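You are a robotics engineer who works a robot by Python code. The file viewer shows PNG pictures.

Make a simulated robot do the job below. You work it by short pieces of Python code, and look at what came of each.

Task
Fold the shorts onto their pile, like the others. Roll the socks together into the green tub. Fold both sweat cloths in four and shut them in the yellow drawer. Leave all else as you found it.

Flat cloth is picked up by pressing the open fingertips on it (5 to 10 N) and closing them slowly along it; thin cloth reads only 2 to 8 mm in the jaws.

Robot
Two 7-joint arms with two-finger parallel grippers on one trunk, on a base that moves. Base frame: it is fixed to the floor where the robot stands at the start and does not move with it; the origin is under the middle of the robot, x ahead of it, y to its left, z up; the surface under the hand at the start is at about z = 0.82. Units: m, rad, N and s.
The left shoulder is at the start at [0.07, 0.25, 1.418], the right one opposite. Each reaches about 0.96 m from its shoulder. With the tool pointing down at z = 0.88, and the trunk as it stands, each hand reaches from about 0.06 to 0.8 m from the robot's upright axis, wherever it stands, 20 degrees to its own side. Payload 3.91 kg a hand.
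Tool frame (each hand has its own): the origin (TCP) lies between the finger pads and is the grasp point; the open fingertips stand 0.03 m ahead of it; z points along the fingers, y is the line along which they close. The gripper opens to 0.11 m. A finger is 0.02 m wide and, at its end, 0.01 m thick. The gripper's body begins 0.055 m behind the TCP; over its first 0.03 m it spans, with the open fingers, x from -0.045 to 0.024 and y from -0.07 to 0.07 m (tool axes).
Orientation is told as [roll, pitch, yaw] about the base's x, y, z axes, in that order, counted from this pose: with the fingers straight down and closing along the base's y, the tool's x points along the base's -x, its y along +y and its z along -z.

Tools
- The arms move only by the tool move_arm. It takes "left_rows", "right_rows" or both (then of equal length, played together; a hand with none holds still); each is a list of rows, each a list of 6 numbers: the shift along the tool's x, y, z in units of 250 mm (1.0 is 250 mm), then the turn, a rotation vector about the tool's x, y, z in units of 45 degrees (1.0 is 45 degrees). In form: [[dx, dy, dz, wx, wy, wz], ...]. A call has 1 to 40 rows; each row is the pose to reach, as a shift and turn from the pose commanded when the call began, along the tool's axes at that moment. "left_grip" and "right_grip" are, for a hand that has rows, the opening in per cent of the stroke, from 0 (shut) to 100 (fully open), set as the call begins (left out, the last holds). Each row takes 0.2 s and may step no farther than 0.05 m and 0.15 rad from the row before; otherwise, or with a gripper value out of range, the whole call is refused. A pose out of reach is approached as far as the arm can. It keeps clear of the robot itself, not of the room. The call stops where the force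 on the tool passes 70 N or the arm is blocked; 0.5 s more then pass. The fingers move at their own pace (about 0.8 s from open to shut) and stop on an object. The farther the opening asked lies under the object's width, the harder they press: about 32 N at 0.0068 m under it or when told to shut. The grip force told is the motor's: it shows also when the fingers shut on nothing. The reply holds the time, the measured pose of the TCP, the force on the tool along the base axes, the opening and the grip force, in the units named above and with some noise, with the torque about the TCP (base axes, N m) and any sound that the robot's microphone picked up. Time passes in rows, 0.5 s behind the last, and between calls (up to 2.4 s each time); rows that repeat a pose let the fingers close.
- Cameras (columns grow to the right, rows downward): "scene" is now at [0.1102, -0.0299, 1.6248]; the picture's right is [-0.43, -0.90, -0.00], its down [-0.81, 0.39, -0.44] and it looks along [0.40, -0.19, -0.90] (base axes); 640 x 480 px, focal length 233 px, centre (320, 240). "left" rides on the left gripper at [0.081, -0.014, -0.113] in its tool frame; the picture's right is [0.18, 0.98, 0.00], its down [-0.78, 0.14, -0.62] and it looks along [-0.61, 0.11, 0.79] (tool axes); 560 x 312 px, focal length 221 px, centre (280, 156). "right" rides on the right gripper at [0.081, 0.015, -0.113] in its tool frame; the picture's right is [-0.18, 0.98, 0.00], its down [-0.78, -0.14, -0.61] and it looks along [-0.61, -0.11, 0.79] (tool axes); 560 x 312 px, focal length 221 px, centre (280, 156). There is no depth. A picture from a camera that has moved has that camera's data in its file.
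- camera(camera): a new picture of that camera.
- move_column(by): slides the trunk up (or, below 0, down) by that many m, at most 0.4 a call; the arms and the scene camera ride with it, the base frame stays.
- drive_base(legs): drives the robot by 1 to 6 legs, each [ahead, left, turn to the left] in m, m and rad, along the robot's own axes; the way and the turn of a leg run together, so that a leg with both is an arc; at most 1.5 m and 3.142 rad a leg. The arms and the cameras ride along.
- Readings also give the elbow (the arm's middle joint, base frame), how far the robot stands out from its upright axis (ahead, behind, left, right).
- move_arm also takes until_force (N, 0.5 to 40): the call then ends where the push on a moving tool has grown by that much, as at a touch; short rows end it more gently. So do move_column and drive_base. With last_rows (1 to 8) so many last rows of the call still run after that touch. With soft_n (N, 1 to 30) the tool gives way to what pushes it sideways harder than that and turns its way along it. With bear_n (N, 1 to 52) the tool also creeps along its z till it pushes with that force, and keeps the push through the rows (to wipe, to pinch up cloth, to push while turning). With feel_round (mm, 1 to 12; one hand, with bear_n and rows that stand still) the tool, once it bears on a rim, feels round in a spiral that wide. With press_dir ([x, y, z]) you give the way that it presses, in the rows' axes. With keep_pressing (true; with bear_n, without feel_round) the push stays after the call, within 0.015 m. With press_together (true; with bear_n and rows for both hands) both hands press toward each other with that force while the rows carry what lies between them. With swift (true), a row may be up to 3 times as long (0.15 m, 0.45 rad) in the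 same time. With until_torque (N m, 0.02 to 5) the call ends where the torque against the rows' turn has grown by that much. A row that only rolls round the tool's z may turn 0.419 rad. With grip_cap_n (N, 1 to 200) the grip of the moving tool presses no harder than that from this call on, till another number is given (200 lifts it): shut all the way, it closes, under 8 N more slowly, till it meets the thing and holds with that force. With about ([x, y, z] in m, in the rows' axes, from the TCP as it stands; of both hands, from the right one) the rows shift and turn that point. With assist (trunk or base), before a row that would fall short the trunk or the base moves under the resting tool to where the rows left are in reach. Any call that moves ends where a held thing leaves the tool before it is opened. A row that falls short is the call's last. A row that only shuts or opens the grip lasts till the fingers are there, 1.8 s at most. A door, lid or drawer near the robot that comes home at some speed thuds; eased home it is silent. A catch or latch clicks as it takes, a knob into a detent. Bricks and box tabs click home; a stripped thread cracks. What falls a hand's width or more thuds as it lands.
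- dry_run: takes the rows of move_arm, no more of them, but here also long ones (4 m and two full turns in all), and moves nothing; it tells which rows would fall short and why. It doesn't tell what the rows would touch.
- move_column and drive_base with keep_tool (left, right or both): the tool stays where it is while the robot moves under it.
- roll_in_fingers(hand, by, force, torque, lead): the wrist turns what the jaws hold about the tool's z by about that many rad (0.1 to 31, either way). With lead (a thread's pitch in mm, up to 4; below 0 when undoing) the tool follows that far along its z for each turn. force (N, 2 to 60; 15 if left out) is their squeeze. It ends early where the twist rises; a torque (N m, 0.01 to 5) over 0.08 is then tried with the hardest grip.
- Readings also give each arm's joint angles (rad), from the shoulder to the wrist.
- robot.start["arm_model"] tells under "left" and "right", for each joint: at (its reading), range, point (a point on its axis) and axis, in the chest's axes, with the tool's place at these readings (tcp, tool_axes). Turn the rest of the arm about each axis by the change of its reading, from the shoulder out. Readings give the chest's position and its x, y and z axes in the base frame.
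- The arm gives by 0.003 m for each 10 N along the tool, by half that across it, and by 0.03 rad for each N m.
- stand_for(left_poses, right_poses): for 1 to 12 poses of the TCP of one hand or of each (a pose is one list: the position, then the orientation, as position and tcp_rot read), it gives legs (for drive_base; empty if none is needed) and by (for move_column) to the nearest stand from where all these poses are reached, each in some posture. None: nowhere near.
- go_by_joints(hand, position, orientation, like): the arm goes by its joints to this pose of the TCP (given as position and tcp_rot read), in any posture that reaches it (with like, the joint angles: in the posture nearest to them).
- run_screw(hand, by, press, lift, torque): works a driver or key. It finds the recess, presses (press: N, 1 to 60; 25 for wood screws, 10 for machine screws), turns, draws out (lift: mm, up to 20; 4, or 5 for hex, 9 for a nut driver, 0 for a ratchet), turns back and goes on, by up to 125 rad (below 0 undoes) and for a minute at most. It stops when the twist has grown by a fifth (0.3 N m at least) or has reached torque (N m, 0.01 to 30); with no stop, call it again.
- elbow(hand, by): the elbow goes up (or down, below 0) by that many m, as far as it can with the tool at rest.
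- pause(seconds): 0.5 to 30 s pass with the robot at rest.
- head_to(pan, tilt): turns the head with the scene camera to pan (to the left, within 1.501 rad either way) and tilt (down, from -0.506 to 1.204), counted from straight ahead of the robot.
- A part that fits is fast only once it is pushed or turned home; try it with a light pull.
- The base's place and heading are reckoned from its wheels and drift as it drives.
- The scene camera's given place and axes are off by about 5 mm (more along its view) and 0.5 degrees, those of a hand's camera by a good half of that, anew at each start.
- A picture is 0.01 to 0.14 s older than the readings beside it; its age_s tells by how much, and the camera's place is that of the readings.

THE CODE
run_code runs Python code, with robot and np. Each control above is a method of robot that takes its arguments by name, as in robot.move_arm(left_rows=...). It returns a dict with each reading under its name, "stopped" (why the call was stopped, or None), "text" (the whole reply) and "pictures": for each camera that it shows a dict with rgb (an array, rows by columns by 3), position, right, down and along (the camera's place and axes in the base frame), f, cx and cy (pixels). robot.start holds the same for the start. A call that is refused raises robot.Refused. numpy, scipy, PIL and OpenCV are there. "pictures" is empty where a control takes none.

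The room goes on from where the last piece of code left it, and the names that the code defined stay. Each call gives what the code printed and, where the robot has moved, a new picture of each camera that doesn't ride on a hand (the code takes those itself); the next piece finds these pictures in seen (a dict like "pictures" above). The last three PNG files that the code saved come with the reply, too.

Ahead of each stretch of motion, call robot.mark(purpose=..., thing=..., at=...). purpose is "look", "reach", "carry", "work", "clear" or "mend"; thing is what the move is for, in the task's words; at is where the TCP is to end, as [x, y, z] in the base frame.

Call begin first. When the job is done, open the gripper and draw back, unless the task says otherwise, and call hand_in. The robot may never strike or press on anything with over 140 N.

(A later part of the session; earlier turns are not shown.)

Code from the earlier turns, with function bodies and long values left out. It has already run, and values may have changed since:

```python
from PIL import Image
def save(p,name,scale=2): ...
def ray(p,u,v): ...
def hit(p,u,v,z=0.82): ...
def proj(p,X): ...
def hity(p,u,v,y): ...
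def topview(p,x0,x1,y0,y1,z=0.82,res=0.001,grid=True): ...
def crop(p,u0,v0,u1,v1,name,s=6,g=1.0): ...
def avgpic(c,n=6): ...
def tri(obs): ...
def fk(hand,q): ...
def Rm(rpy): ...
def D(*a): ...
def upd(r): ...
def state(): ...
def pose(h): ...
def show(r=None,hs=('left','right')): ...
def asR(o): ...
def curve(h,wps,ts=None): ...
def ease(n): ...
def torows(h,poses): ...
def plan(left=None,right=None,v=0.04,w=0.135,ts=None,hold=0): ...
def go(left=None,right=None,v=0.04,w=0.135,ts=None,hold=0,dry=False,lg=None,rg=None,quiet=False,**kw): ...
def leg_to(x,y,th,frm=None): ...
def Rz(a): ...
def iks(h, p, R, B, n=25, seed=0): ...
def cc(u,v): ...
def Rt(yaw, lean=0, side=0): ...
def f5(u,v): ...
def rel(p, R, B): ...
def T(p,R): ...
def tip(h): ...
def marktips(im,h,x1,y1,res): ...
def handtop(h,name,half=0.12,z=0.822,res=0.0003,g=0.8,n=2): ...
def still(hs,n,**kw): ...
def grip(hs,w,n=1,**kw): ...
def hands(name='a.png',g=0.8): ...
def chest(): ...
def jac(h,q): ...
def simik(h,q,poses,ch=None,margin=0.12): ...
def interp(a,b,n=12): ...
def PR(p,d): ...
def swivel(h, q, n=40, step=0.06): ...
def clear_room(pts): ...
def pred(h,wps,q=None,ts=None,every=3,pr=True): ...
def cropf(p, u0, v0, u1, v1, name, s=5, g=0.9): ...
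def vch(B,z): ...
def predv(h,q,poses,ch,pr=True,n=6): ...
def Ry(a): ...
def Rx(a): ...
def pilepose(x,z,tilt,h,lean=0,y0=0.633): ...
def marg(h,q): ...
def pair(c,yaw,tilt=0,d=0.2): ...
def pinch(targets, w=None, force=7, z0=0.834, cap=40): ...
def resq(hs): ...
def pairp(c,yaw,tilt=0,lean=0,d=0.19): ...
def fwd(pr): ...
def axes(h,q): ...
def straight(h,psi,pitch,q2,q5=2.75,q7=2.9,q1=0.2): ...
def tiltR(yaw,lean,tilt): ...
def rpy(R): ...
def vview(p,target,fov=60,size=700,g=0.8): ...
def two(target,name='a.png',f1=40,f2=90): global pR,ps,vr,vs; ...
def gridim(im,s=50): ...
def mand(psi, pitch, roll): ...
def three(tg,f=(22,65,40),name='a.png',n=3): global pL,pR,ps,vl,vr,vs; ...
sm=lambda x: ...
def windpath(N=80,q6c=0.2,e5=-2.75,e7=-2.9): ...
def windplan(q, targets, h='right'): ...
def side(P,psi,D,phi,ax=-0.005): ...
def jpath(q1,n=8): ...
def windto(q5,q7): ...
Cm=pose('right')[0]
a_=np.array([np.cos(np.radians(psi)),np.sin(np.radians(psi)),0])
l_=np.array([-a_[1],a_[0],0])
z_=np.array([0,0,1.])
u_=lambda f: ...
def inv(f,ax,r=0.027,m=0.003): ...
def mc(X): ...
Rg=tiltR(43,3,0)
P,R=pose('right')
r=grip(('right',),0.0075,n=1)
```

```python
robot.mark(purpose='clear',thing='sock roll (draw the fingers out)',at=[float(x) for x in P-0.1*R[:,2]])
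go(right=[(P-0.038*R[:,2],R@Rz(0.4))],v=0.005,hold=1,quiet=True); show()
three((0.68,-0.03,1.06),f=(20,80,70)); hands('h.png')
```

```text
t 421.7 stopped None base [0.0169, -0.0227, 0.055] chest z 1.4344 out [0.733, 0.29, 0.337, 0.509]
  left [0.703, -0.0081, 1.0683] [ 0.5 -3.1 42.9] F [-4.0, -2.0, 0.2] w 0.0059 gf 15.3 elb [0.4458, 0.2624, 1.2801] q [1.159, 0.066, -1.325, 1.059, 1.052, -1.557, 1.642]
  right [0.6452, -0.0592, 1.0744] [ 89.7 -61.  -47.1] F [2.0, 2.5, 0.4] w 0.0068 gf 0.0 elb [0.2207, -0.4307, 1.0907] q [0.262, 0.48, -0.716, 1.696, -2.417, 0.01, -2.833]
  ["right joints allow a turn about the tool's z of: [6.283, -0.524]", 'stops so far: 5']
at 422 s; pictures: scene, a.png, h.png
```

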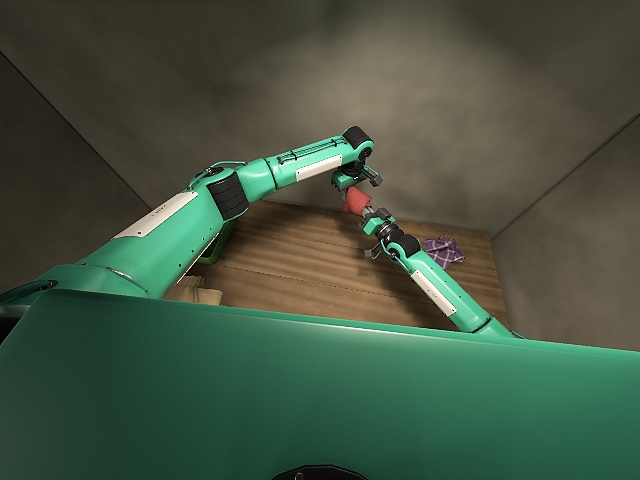

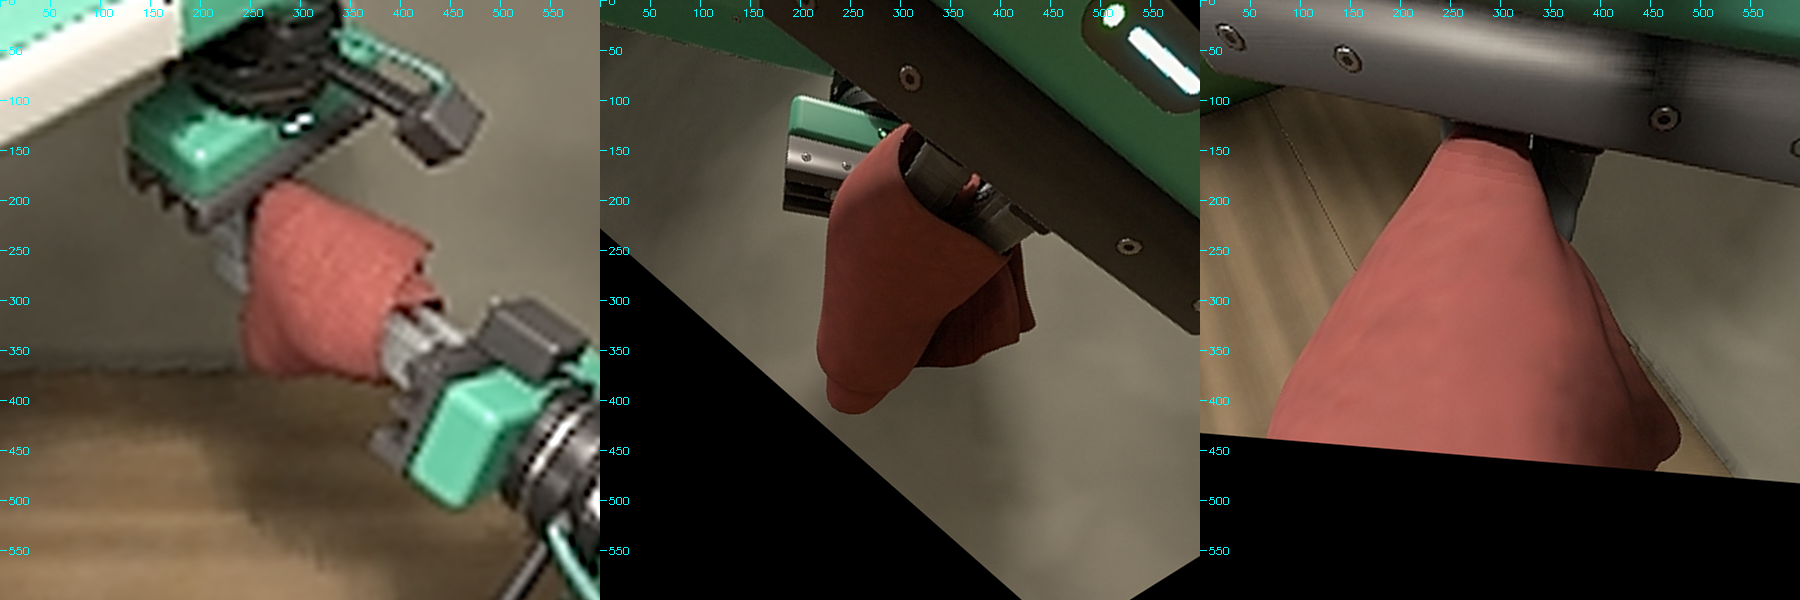

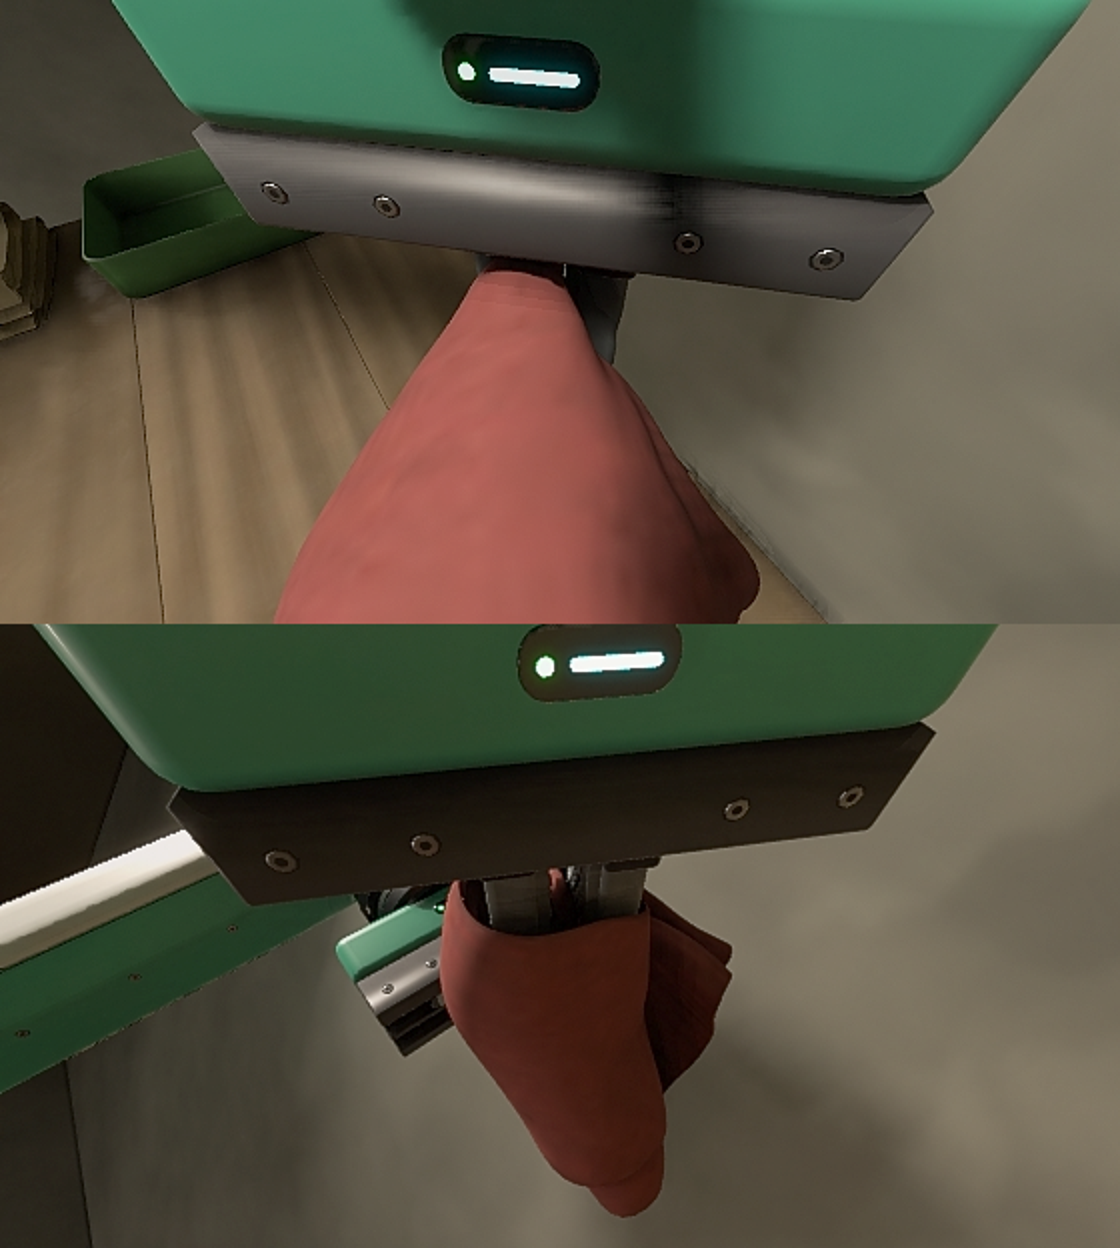

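```python
grip(('left',),0,n=1,grip_cap_n=30)
go(right=[(P-0.054*R[:,2],R@Rz(0.45))],v=0.005,hold=1,quiet=True); show()
three((0.68,-0.03,1.06),f=(20,80,70)); hands('h.png')
```

```text
t 424.4 stopped None base [0.0169, -0.0227, 0.055] chest z 1.4344 out [0.733, 0.29, 0.338, 0.525]
  left [0.7028, -0.0084, 1.0685] [ 0.5 -3.3 42.8] F [-2.9, -3.3, 0.3] w 0.005 gf 32.3 elb [0.4439, 0.2646, 1.278] q [1.157, 0.066, -1.325, 1.063, 1.049, -1.557, 1.642]
  right [0.6322, -0.0721, 1.0744] [ 90.  -58.2 -46.9] F [3.8, 3.6, 2.1] w 0.0068 gf 0.1 elb [0.2153, -0.446, 1.0952] q [0.237, 0.524, -0.719, 1.731, -2.386, -0.009, -2.8]
  ["right joints allow a turn about the tool's z of: [6.283, -0.698]", 'stops so far: 5']
at 425 s; pictures: scene, a.png, h.png
```

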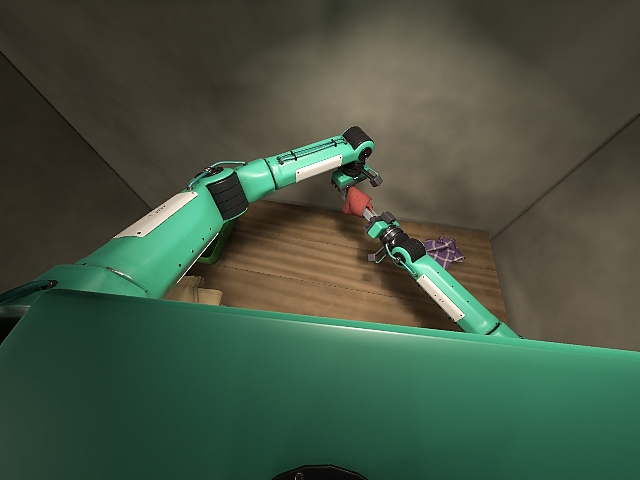

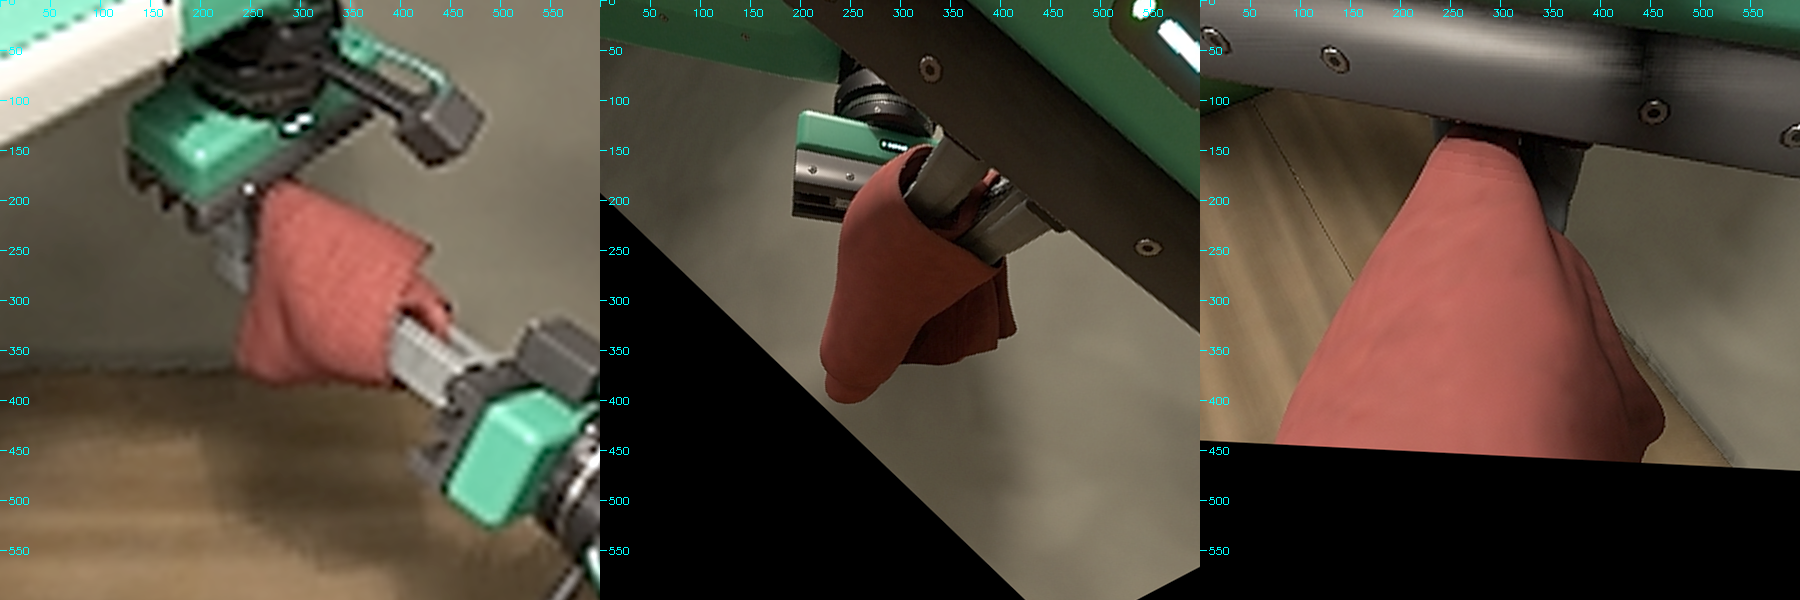

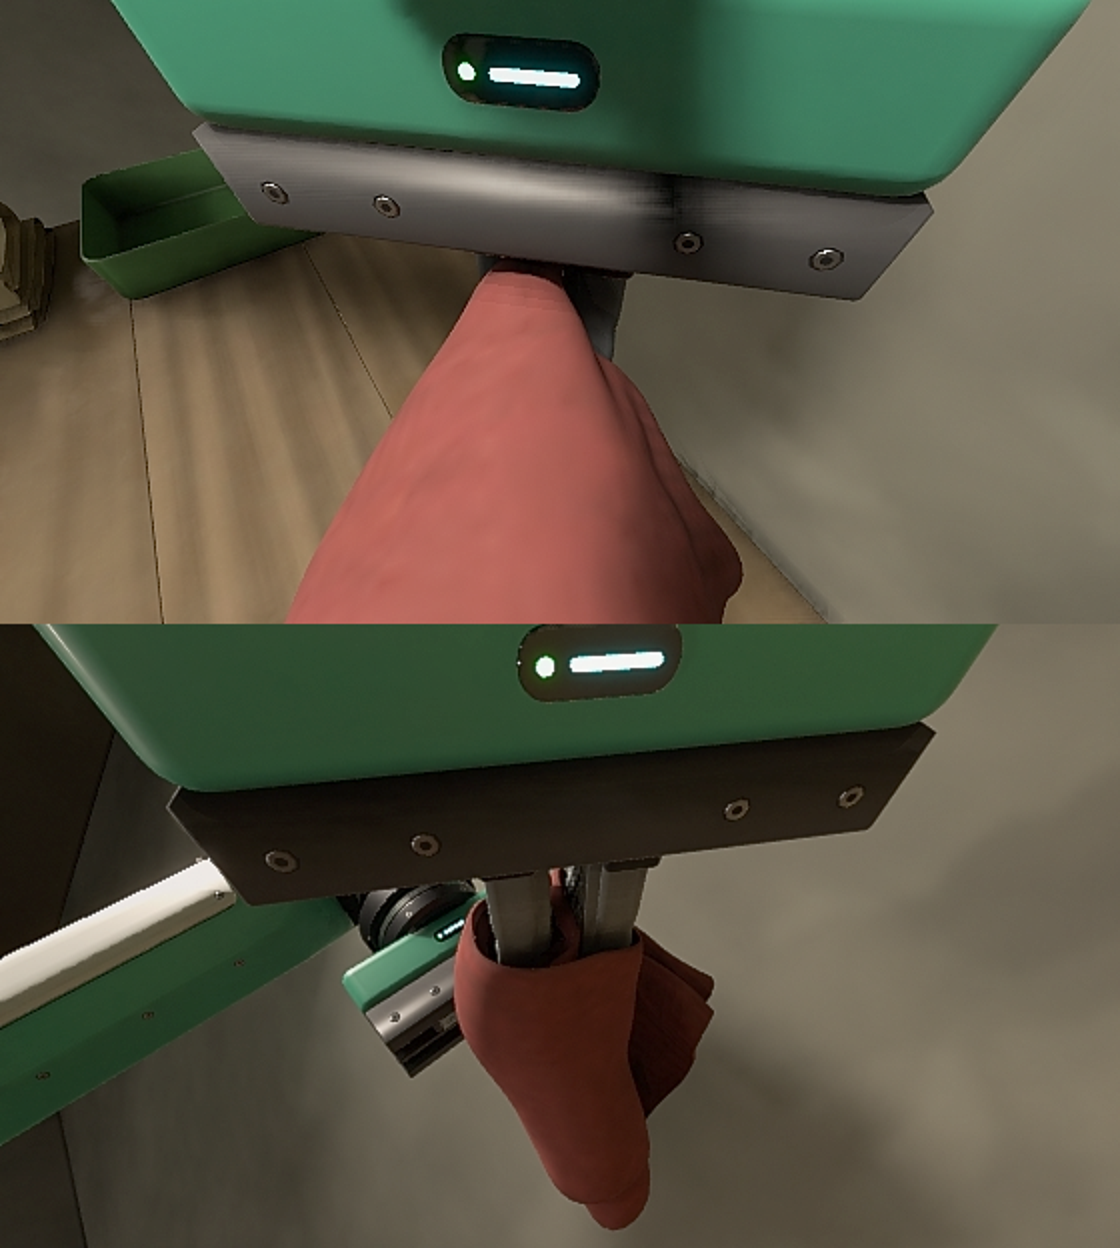

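```python
robot.mark(purpose='reach',thing='sock roll (grip its middle)',at=[float(x) for x in Cm+0.003*a_-0.006*z_])
r=grip(('left',),0.085,n=1); show(r,('left',))
three((0.68,-0.03,1.06),f=(20,80,70)); hands('h.png')
print(mc(tip('right')))
```

```text
t 426.3 stopped None base [0.0169, -0.0227, 0.055] chest z 1.4344 out [0.733, 0.29, 0.339, 0.526]
  left [0.703, -0.0079, 1.0685] [ 0.1 -3.3 42.7] F [0.4, -1.0, -0.2] w 0.0845 gf 0.1 elb [0.4446, 0.2624, 1.2756] q [1.155, 0.07, -1.323, 1.068, 1.045, -1.553, 1.642]
  ["left joints allow a turn about the tool's z of: [4.712, -1.745]", 'stops so far: 5']
[-0.029 -0.003 -0.002]
at 427 s; pictures: scene, a.png, h.png
```

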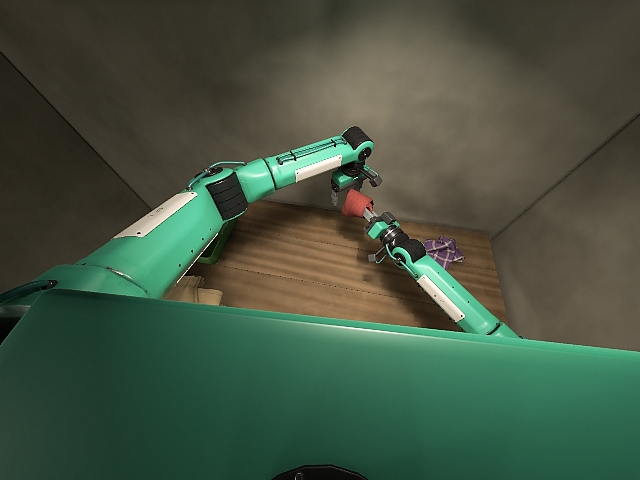

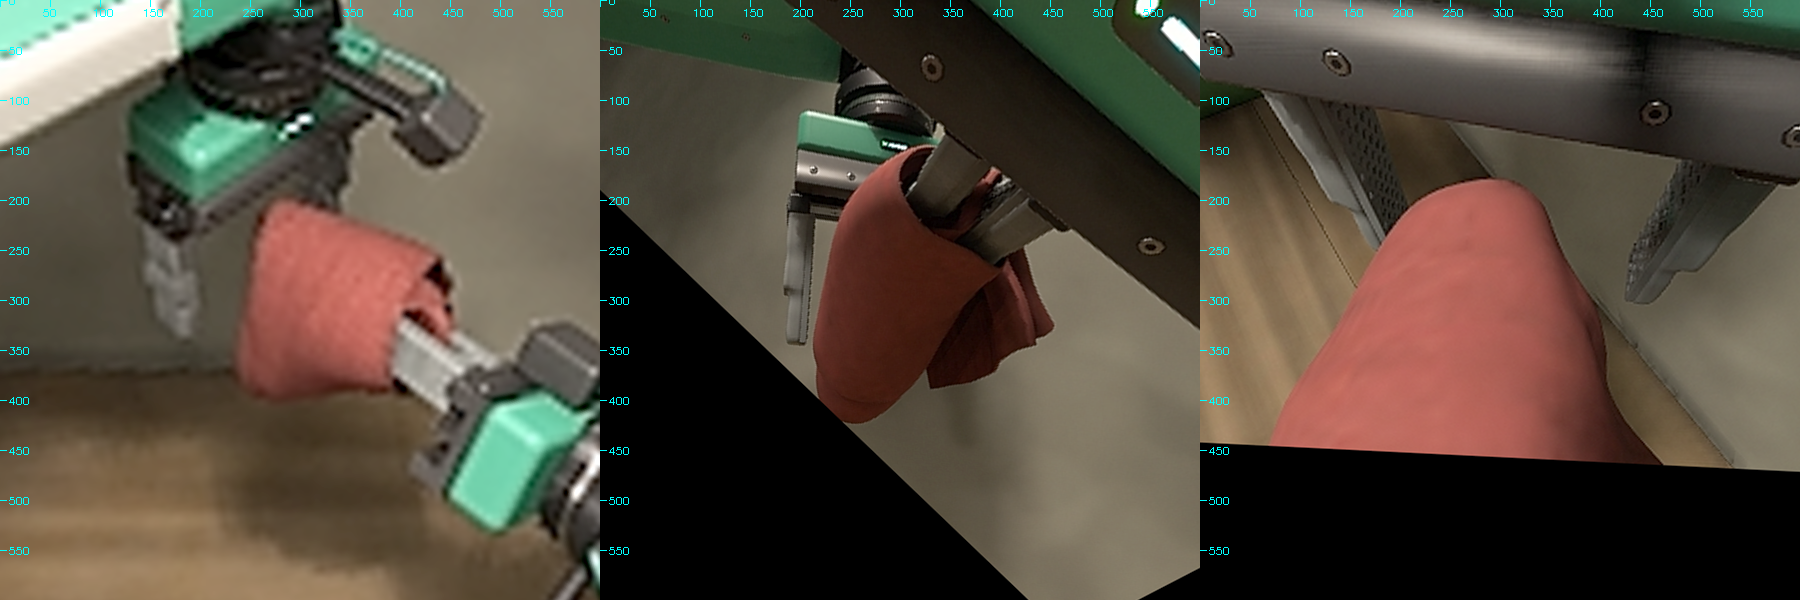

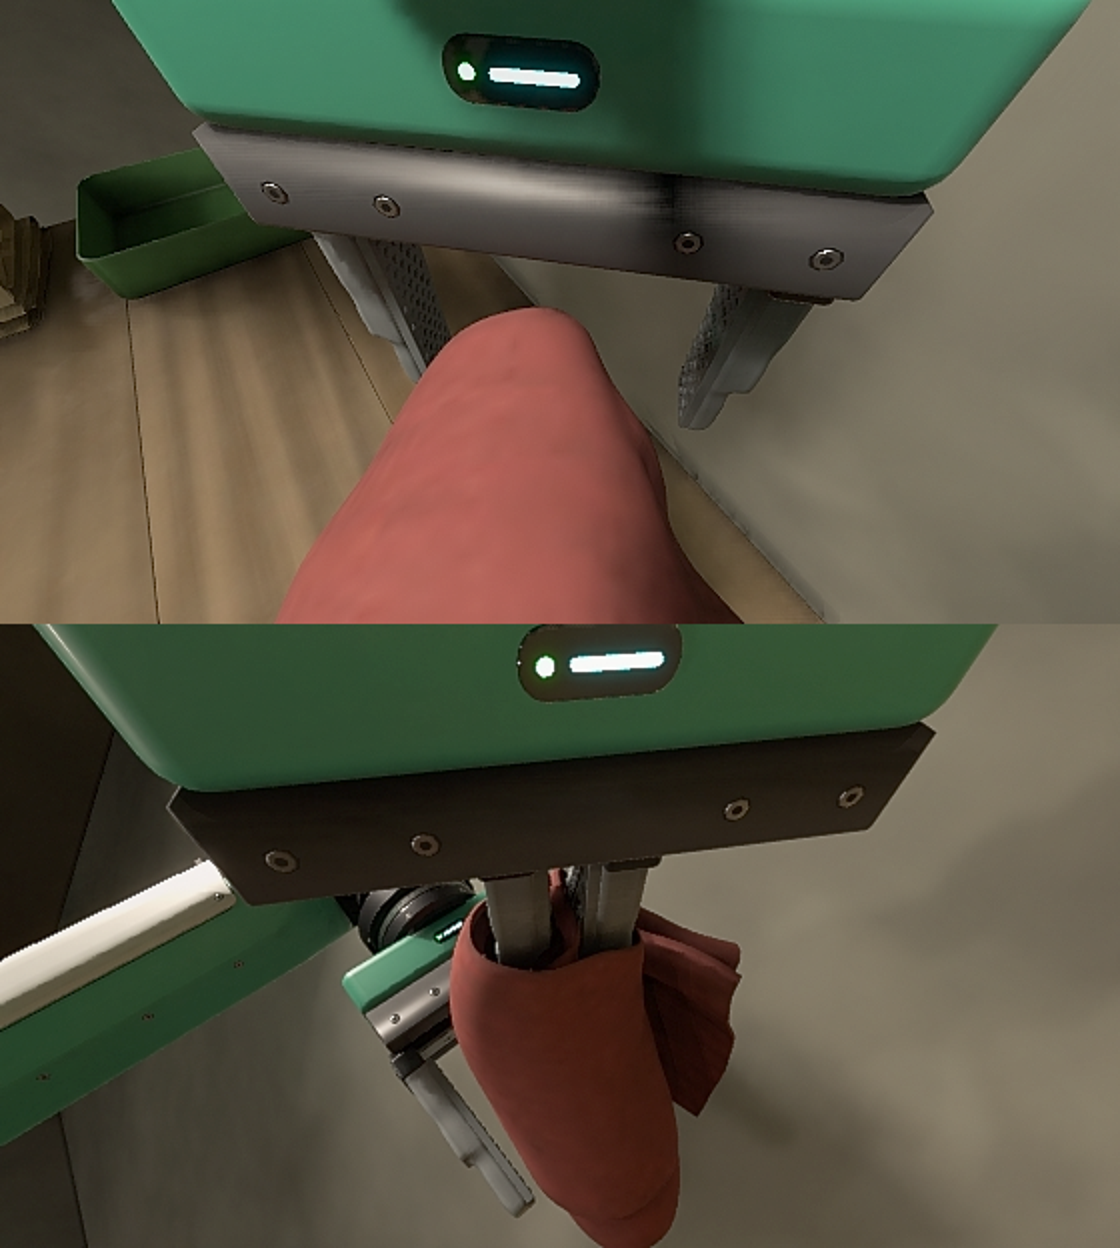

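```python
go(left=[T(Cm-0.003*a_-0.003*l_-0.043*z_,Rg)],lg=0.095,v=0.02,quiet=True)
r=grip(('left',),0,n=1,grip_cap_n=20); 
if r['left_finger_force']<10: r=upd(robot.pause(seconds=0.8))
show()
three((0.67,-0.035,1.06),f=(20,80,70)); hands('h.png')
```

```text
t 431.0 stopped None base [0.0169, -0.0227, 0.055] chest z 1.4344 out [0.701, 0.29, 0.329, 0.525]
  left [0.6712, -0.0355, 1.0599] [ 0.5 -2.5 43.1] F [0.5, 3.8, 0.0] w 0.0203 gf 15.7 elb [0.4374, 0.255, 1.2672] q [1.119, 0.049, -1.326, 1.133, 1.026, -1.578, 1.726]
  right [0.6316, -0.0739, 1.0726] [ 89.7 -58.4 -46.8] F [0.3, -2.8, -1.6] w 0.0062 gf 0.1 elb [0.2107, -0.448, 1.0938] q [0.23, 0.524, -0.712, 1.735, -2.388, -0.003, -2.801]
  ["left joints allow a turn about the tool's z of: [4.712, -1.745]", 'stops so far: 5']
at 436 s; pictures: scene, a.png, h.png
```

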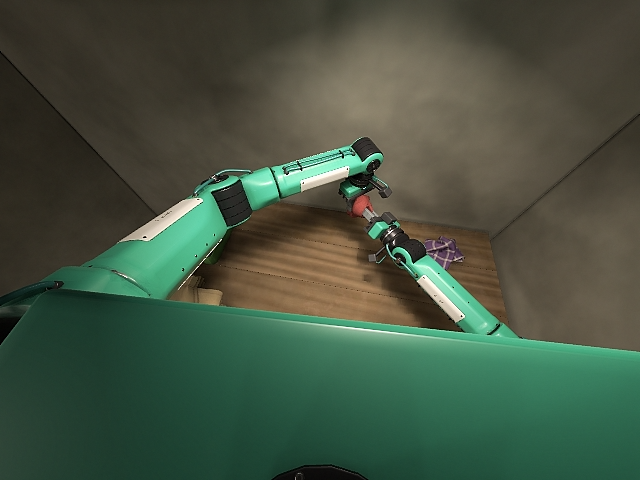

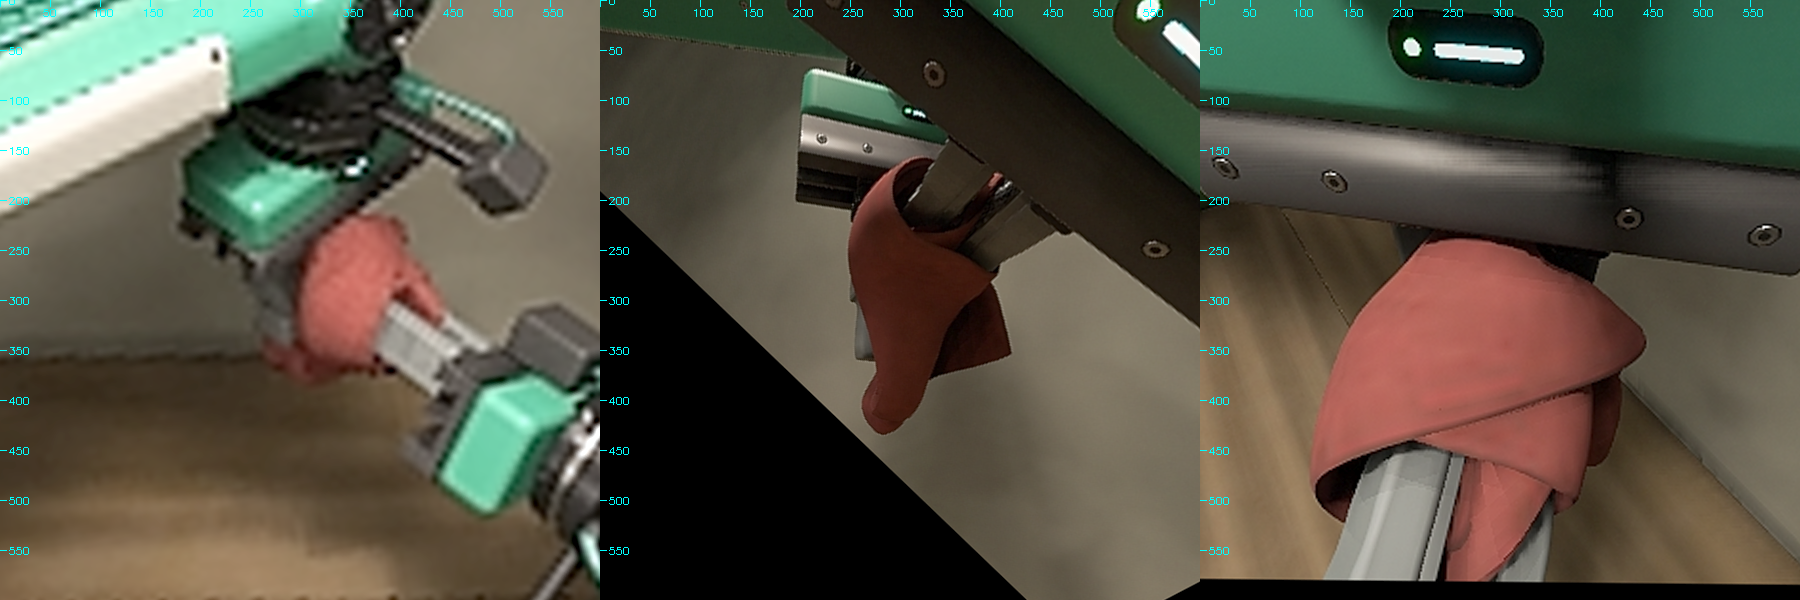

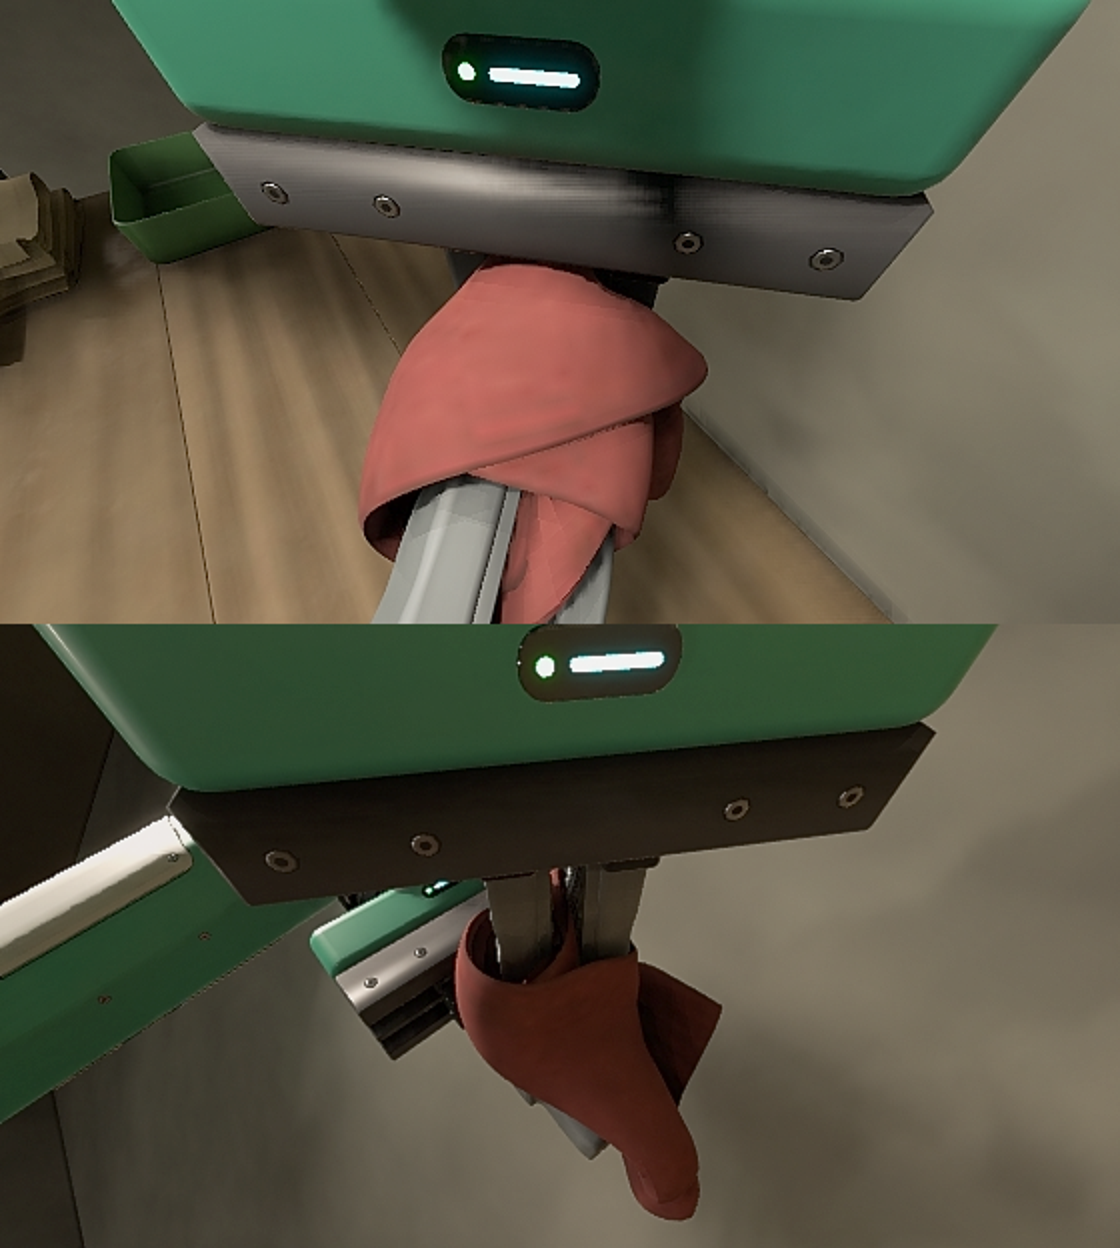

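```python
robot.mark(purpose='clear',thing='sock roll (draw the fingers out)',at=[float(x) for x in P-0.125*R[:,2]])
r=grip(('right',),0.013,n=1); show(r,('right',))
go(right=[(P-0.085*R[:,2],R@Rz(0.45)),(P-0.125*R[:,2],R@Rz(0.6))],v=0.009,quiet=True); show()
three((0.66,-0.04,1.06),f=(20,60,70)); hands('h.png')
```

```text
t 437.2 stopped None base [0.0169, -0.0227, 0.055] chest z 1.4344 out [0.701, 0.29, 0.329, 0.527]
  right [0.6318, -0.0741, 1.0726] [ 89.4 -58.4 -46.4] F [0.8, -3.2, -1.2] w 0.011 gf 0.1 elb [0.2099, -0.4523, 1.0966] q [0.236, 0.529, -0.719, 1.735, -2.386, -0.005, -2.8]
  ["right joints allow a turn about the tool's z of: [6.283, -0.698]", 'stops so far: 5']
t 439.9 stopped None base [0.0169, -0.0227, 0.055] chest z 1.4345 out [0.701, 0.29, 0.328, 0.573]
  left [0.6725, -0.0358, 1.0593] [ 0.5 -2.9 43.4] F [0.1, -0.9, -0.8] w 0.0161 gf 17.1 elb [0.4391, 0.2555, 1.2625] q [1.119, 0.049, -1.328, 1.134, 1.021, -1.576, 1.733]
  right [0.5797, -0.1195, 1.0754] [ 89.8 -49.5 -46.8] F [-0.4, 0.2, 0.5] w 0.0137 gf 0.0 elb [0.1646, -0.4979, 1.115] q [0.096, 0.658, -0.67, 1.878, -2.304, -0.054, -2.709]
  ["right joints allow a turn about the tool's z of: [6.109, -0.698]", 'stops so far: 5']
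at 440 s; pictures: scene, a.png, h.png
```

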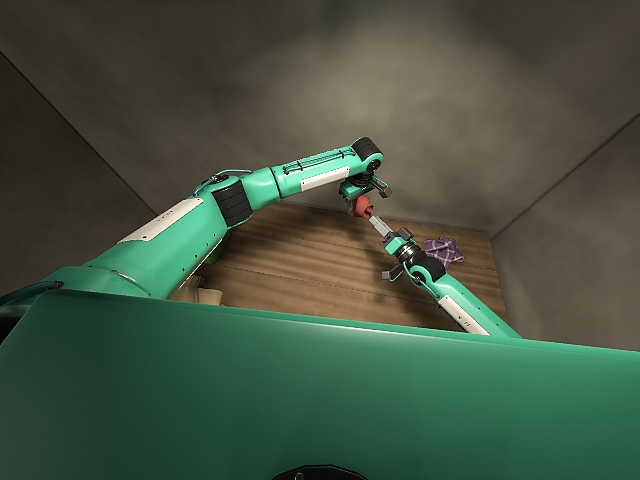

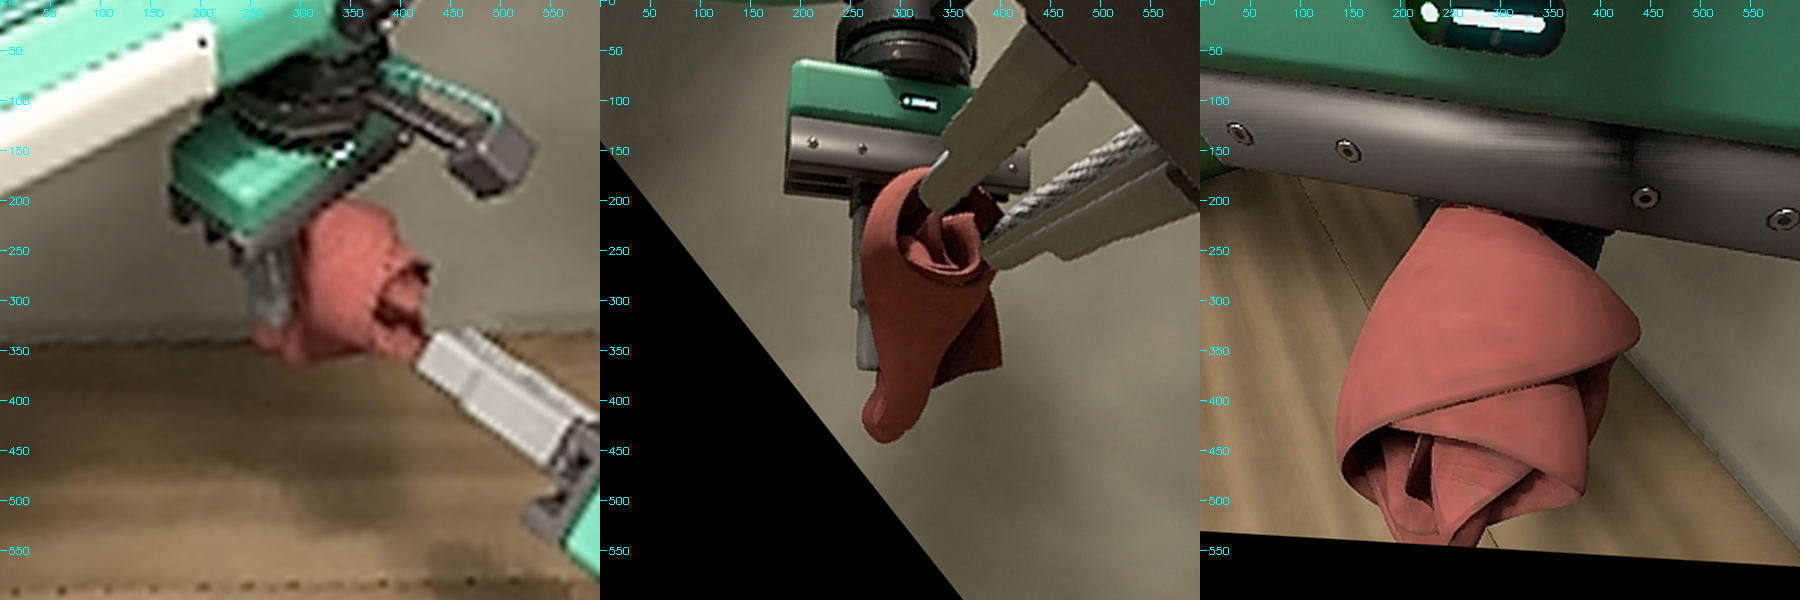

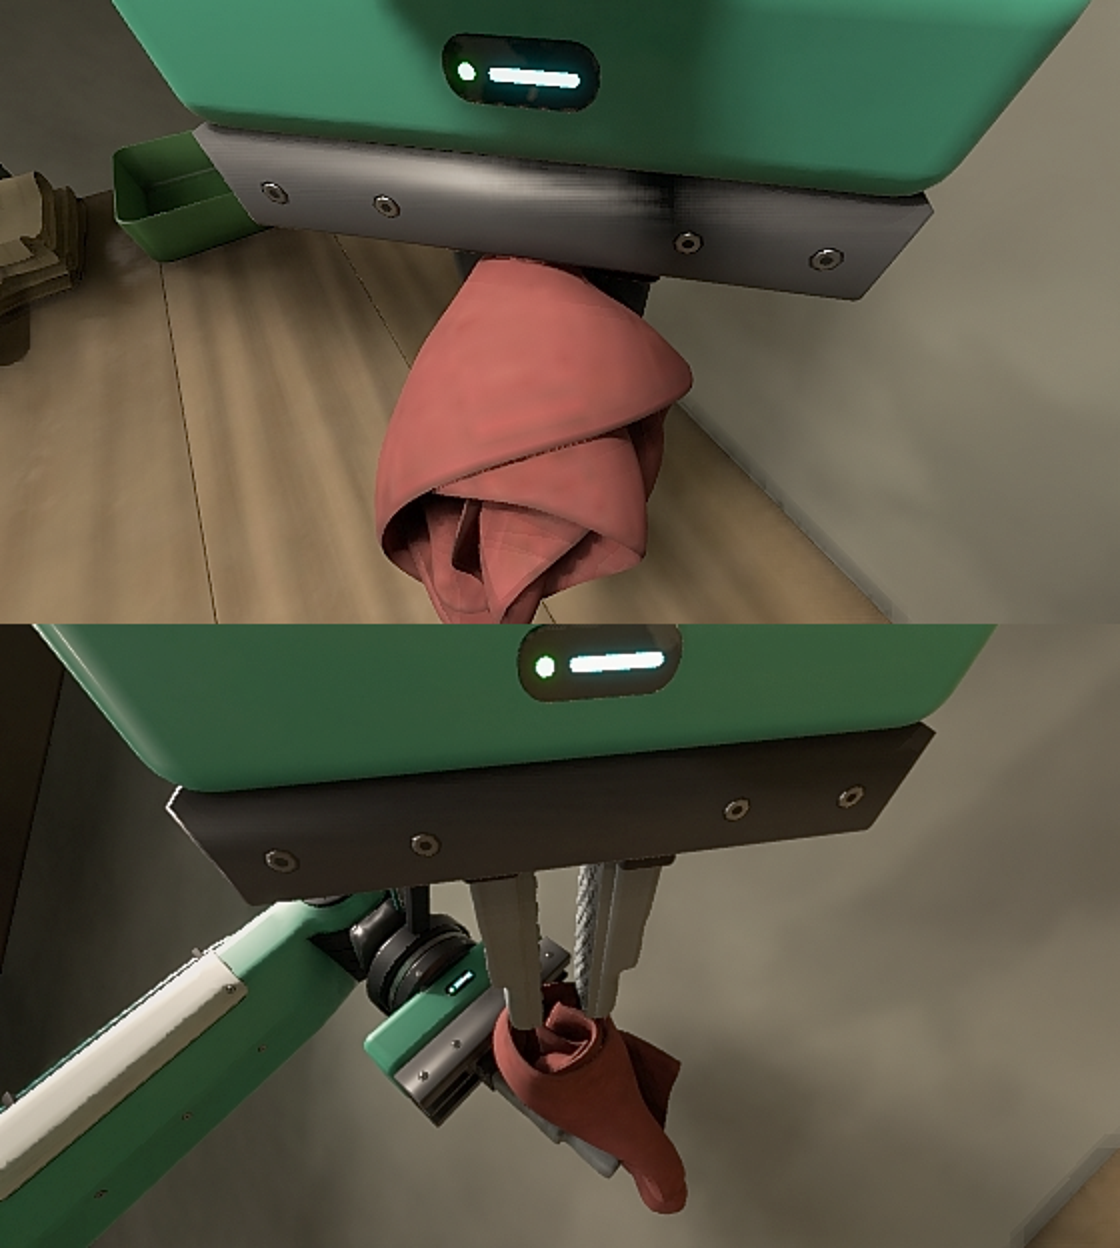

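```python
W=[T((0.68,0.06,1.03),tiltR(30,3,0)),T((0.66,0.33,1.01),tiltR(-35,3,15)),T((0.635,0.53,0.95),tiltR(-88,0,30))]
pred('left',W,every=4); 
robot.mark(purpose='carry',thing='sock roll (into the green tub)',at=[0.62,0.545,0.875])
go(left=W,v=0.045)
ps=avgpic('scene',4); pL=avgpic('left',2)
Image.fromarray(np.hstack([topview(ps,0.4,0.85,0.35,0.8,z=0.88,res=0.0007),topview(pL,0.4,0.85,0.35,0.8,z=0.88,res=0.0007)])).save('top.png'); hands('h.png')
```

```text
left [ 0.674 -0.015  1.06 ] q [ 1.12  0.09 -1.33  1.15  1.03 -1.57  1.67] elb [0.44 0.27 1.26] gap 0.558 err 0.000 0.000
   left [0.677 0.121 1.059] q [ 1.14  0.37 -1.37  1.34  1.08 -1.53  1.18] elb [0.42 0.38 1.28] gap 0.687 err 0.000 0.000
   left [0.667 0.225 1.051] q [ 1.16  0.58 -1.45  1.46  1.06 -1.46  0.7 ] elb [0.39 0.45 1.3 ] gap 0.778 err 0.000 0.000
   left [0.654 0.323 1.039] q [ 1.17  0.78 -1.53  1.54  1.01 -1.31  0.19] elb [0.34 0.52 1.32] gap 0.869 err 0.000 0.000
   left [0.64  0.425 1.015] q [ 1.14  0.99 -1.6   1.57  0.93 -0.98 -0.29] elb [0.28 0.57 1.33] gap 0.979 err 0.000 0.000
   left [0.622 0.52  0.98 ] q [ 1.09  1.13 -1.68  1.45  1.05 -0.56 -0.9 ] elb [0.23 0.6  1.34] gap 1.094 err 0.000 0.000
   left [0.62  0.529 0.976] q [ 1.09  1.13 -1.69  1.43  1.09 -0.52 -0.99] elb [0.22 0.6  1.35] gap 1.106 err 0.000 0.000
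t 445.0 stopped None base [0.0169, -0.0227, 0.055] chest z 1.4328 out [0.66, 0.29, 0.675, 0.57]
  left [0.6207, 0.528, 0.977] [ 29.9  -0.9 -88. ] F [0.5, 0.3, 0.0] w 0.0155 gf 17.7 elb [0.2192, 0.5971, 1.3462] q [1.101, 1.141, -1.7, 1.44, 1.11, -0.515, -0.993]
  ["left joints allow a turn about the tool's z of: [2.443, -4.189]", 'stops so far: 5']
at 450 s; pictures: scene, top.png, h.png
```

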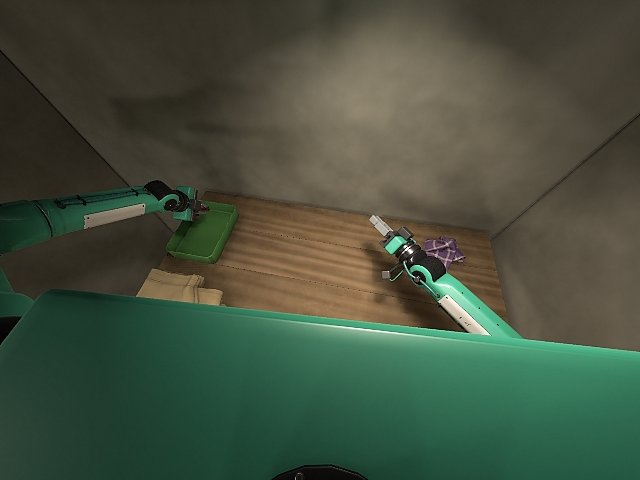

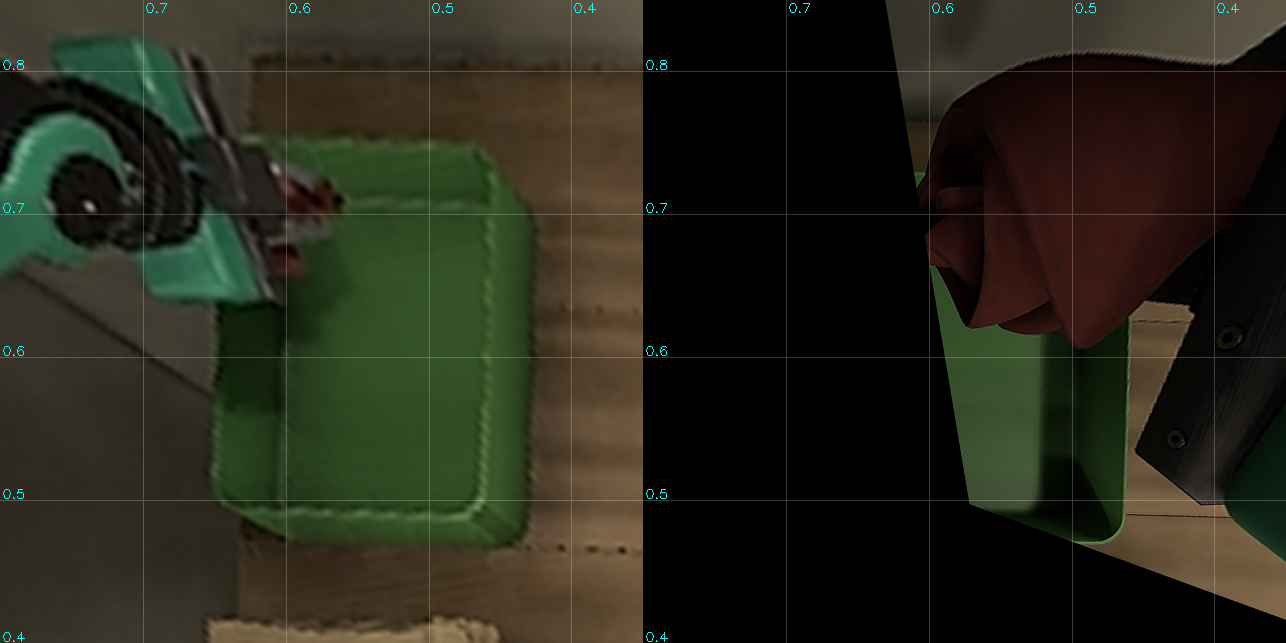

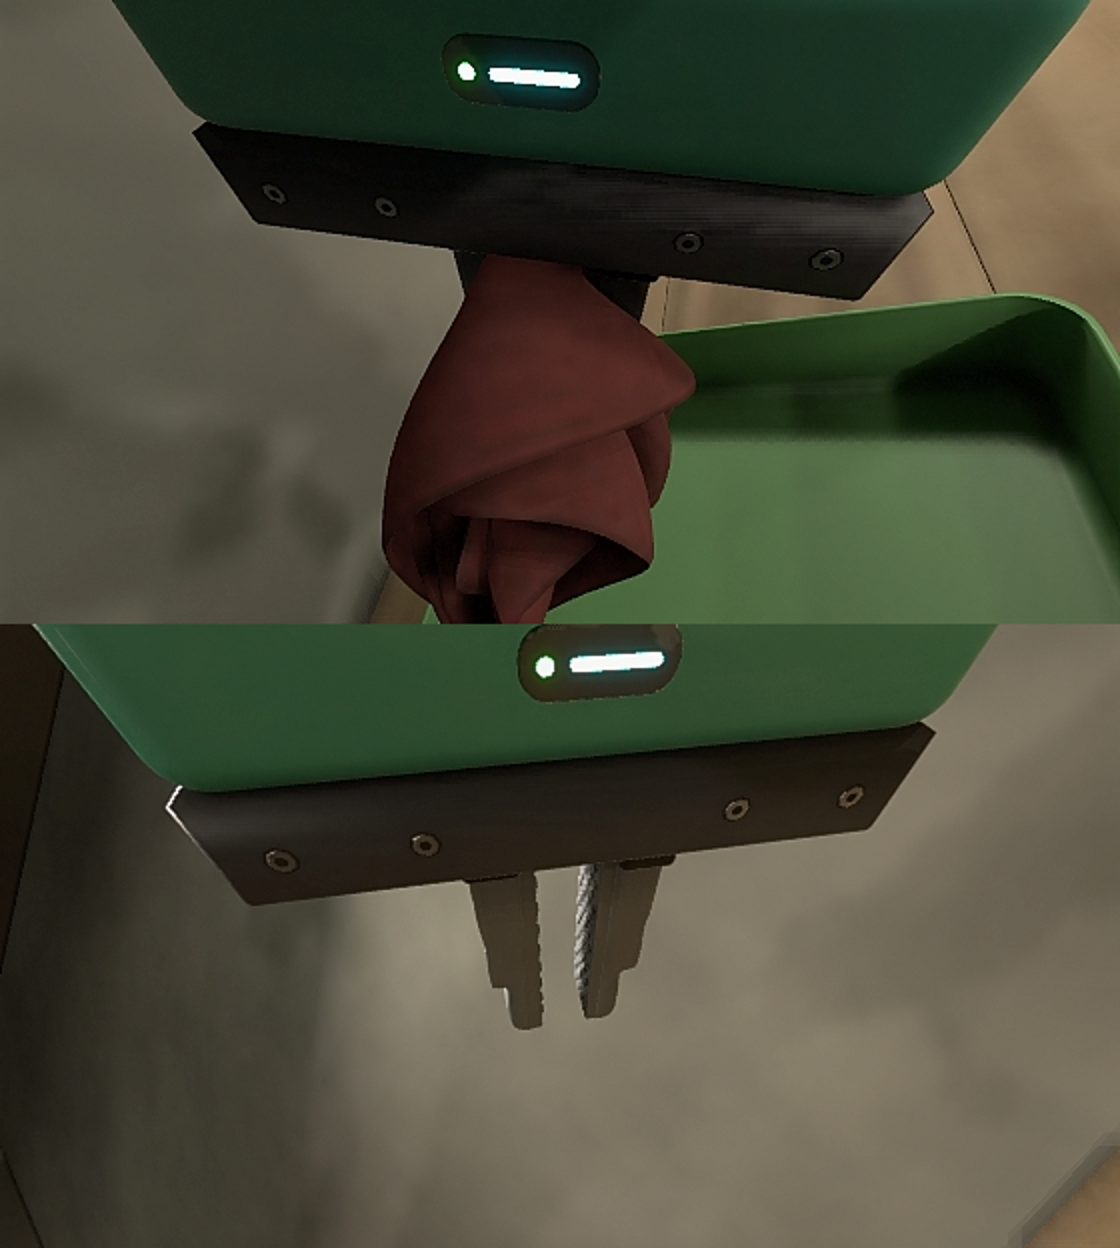

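```python
Rp=tiltR(-88,0,38)
go(left=[T((0.65,0.535,0.89),Rp),T((0.652,0.535,0.851),Rp)],v=0.025,until_force=None) if False else go(left=[T((0.65,0.535,0.89),Rp),T((0.652,0.535,0.851),Rp)],v=0.025)
robot.mark(purpose='clear',thing='sock roll',at=[0.55,0.535,0.98])
r=grip(('left',),0.05,n=1); show(r,('left',))
hands('h.png')
```

```text
t 451.3 stopped None base [0.0169, -0.0227, 0.055] chest z 1.4328 out [0.676, 0.29, 0.639, 0.57]
  left [0.635, 0.5358, 0.8747] [ 38.    0.6 -87.9] F [0.1, -0.4, -0.1] w 0.0155 gf 17.9 elb [0.2399, 0.5662, 1.2739] q [0.852, 0.972, -1.592, 1.161, 0.745, -0.246, -0.74]
  ["left joints allow a turn about the tool's z of: [4.363, -6.283]", 'stops so far: 5']
t 452.0 stopped None base [0.0169, -0.0227, 0.055] chest z 1.4328 out [0.691, 0.29, 0.639, 0.57]
  left [0.6355, 0.5353, 0.8745] [ 38.    0.6 -88.4] F [1.1, -0.3, 0.5] w 0.0504 gf 0.0 elb [0.2444, 0.566, 1.269] q [0.862, 0.97, -1.611, 1.155, 0.768, -0.237, -0.757]
  ["left joints allow a turn about the tool's z of: [4.363, -6.283]", 'stops so far: 5']
at 453 s; pictures: scene, h.png
```

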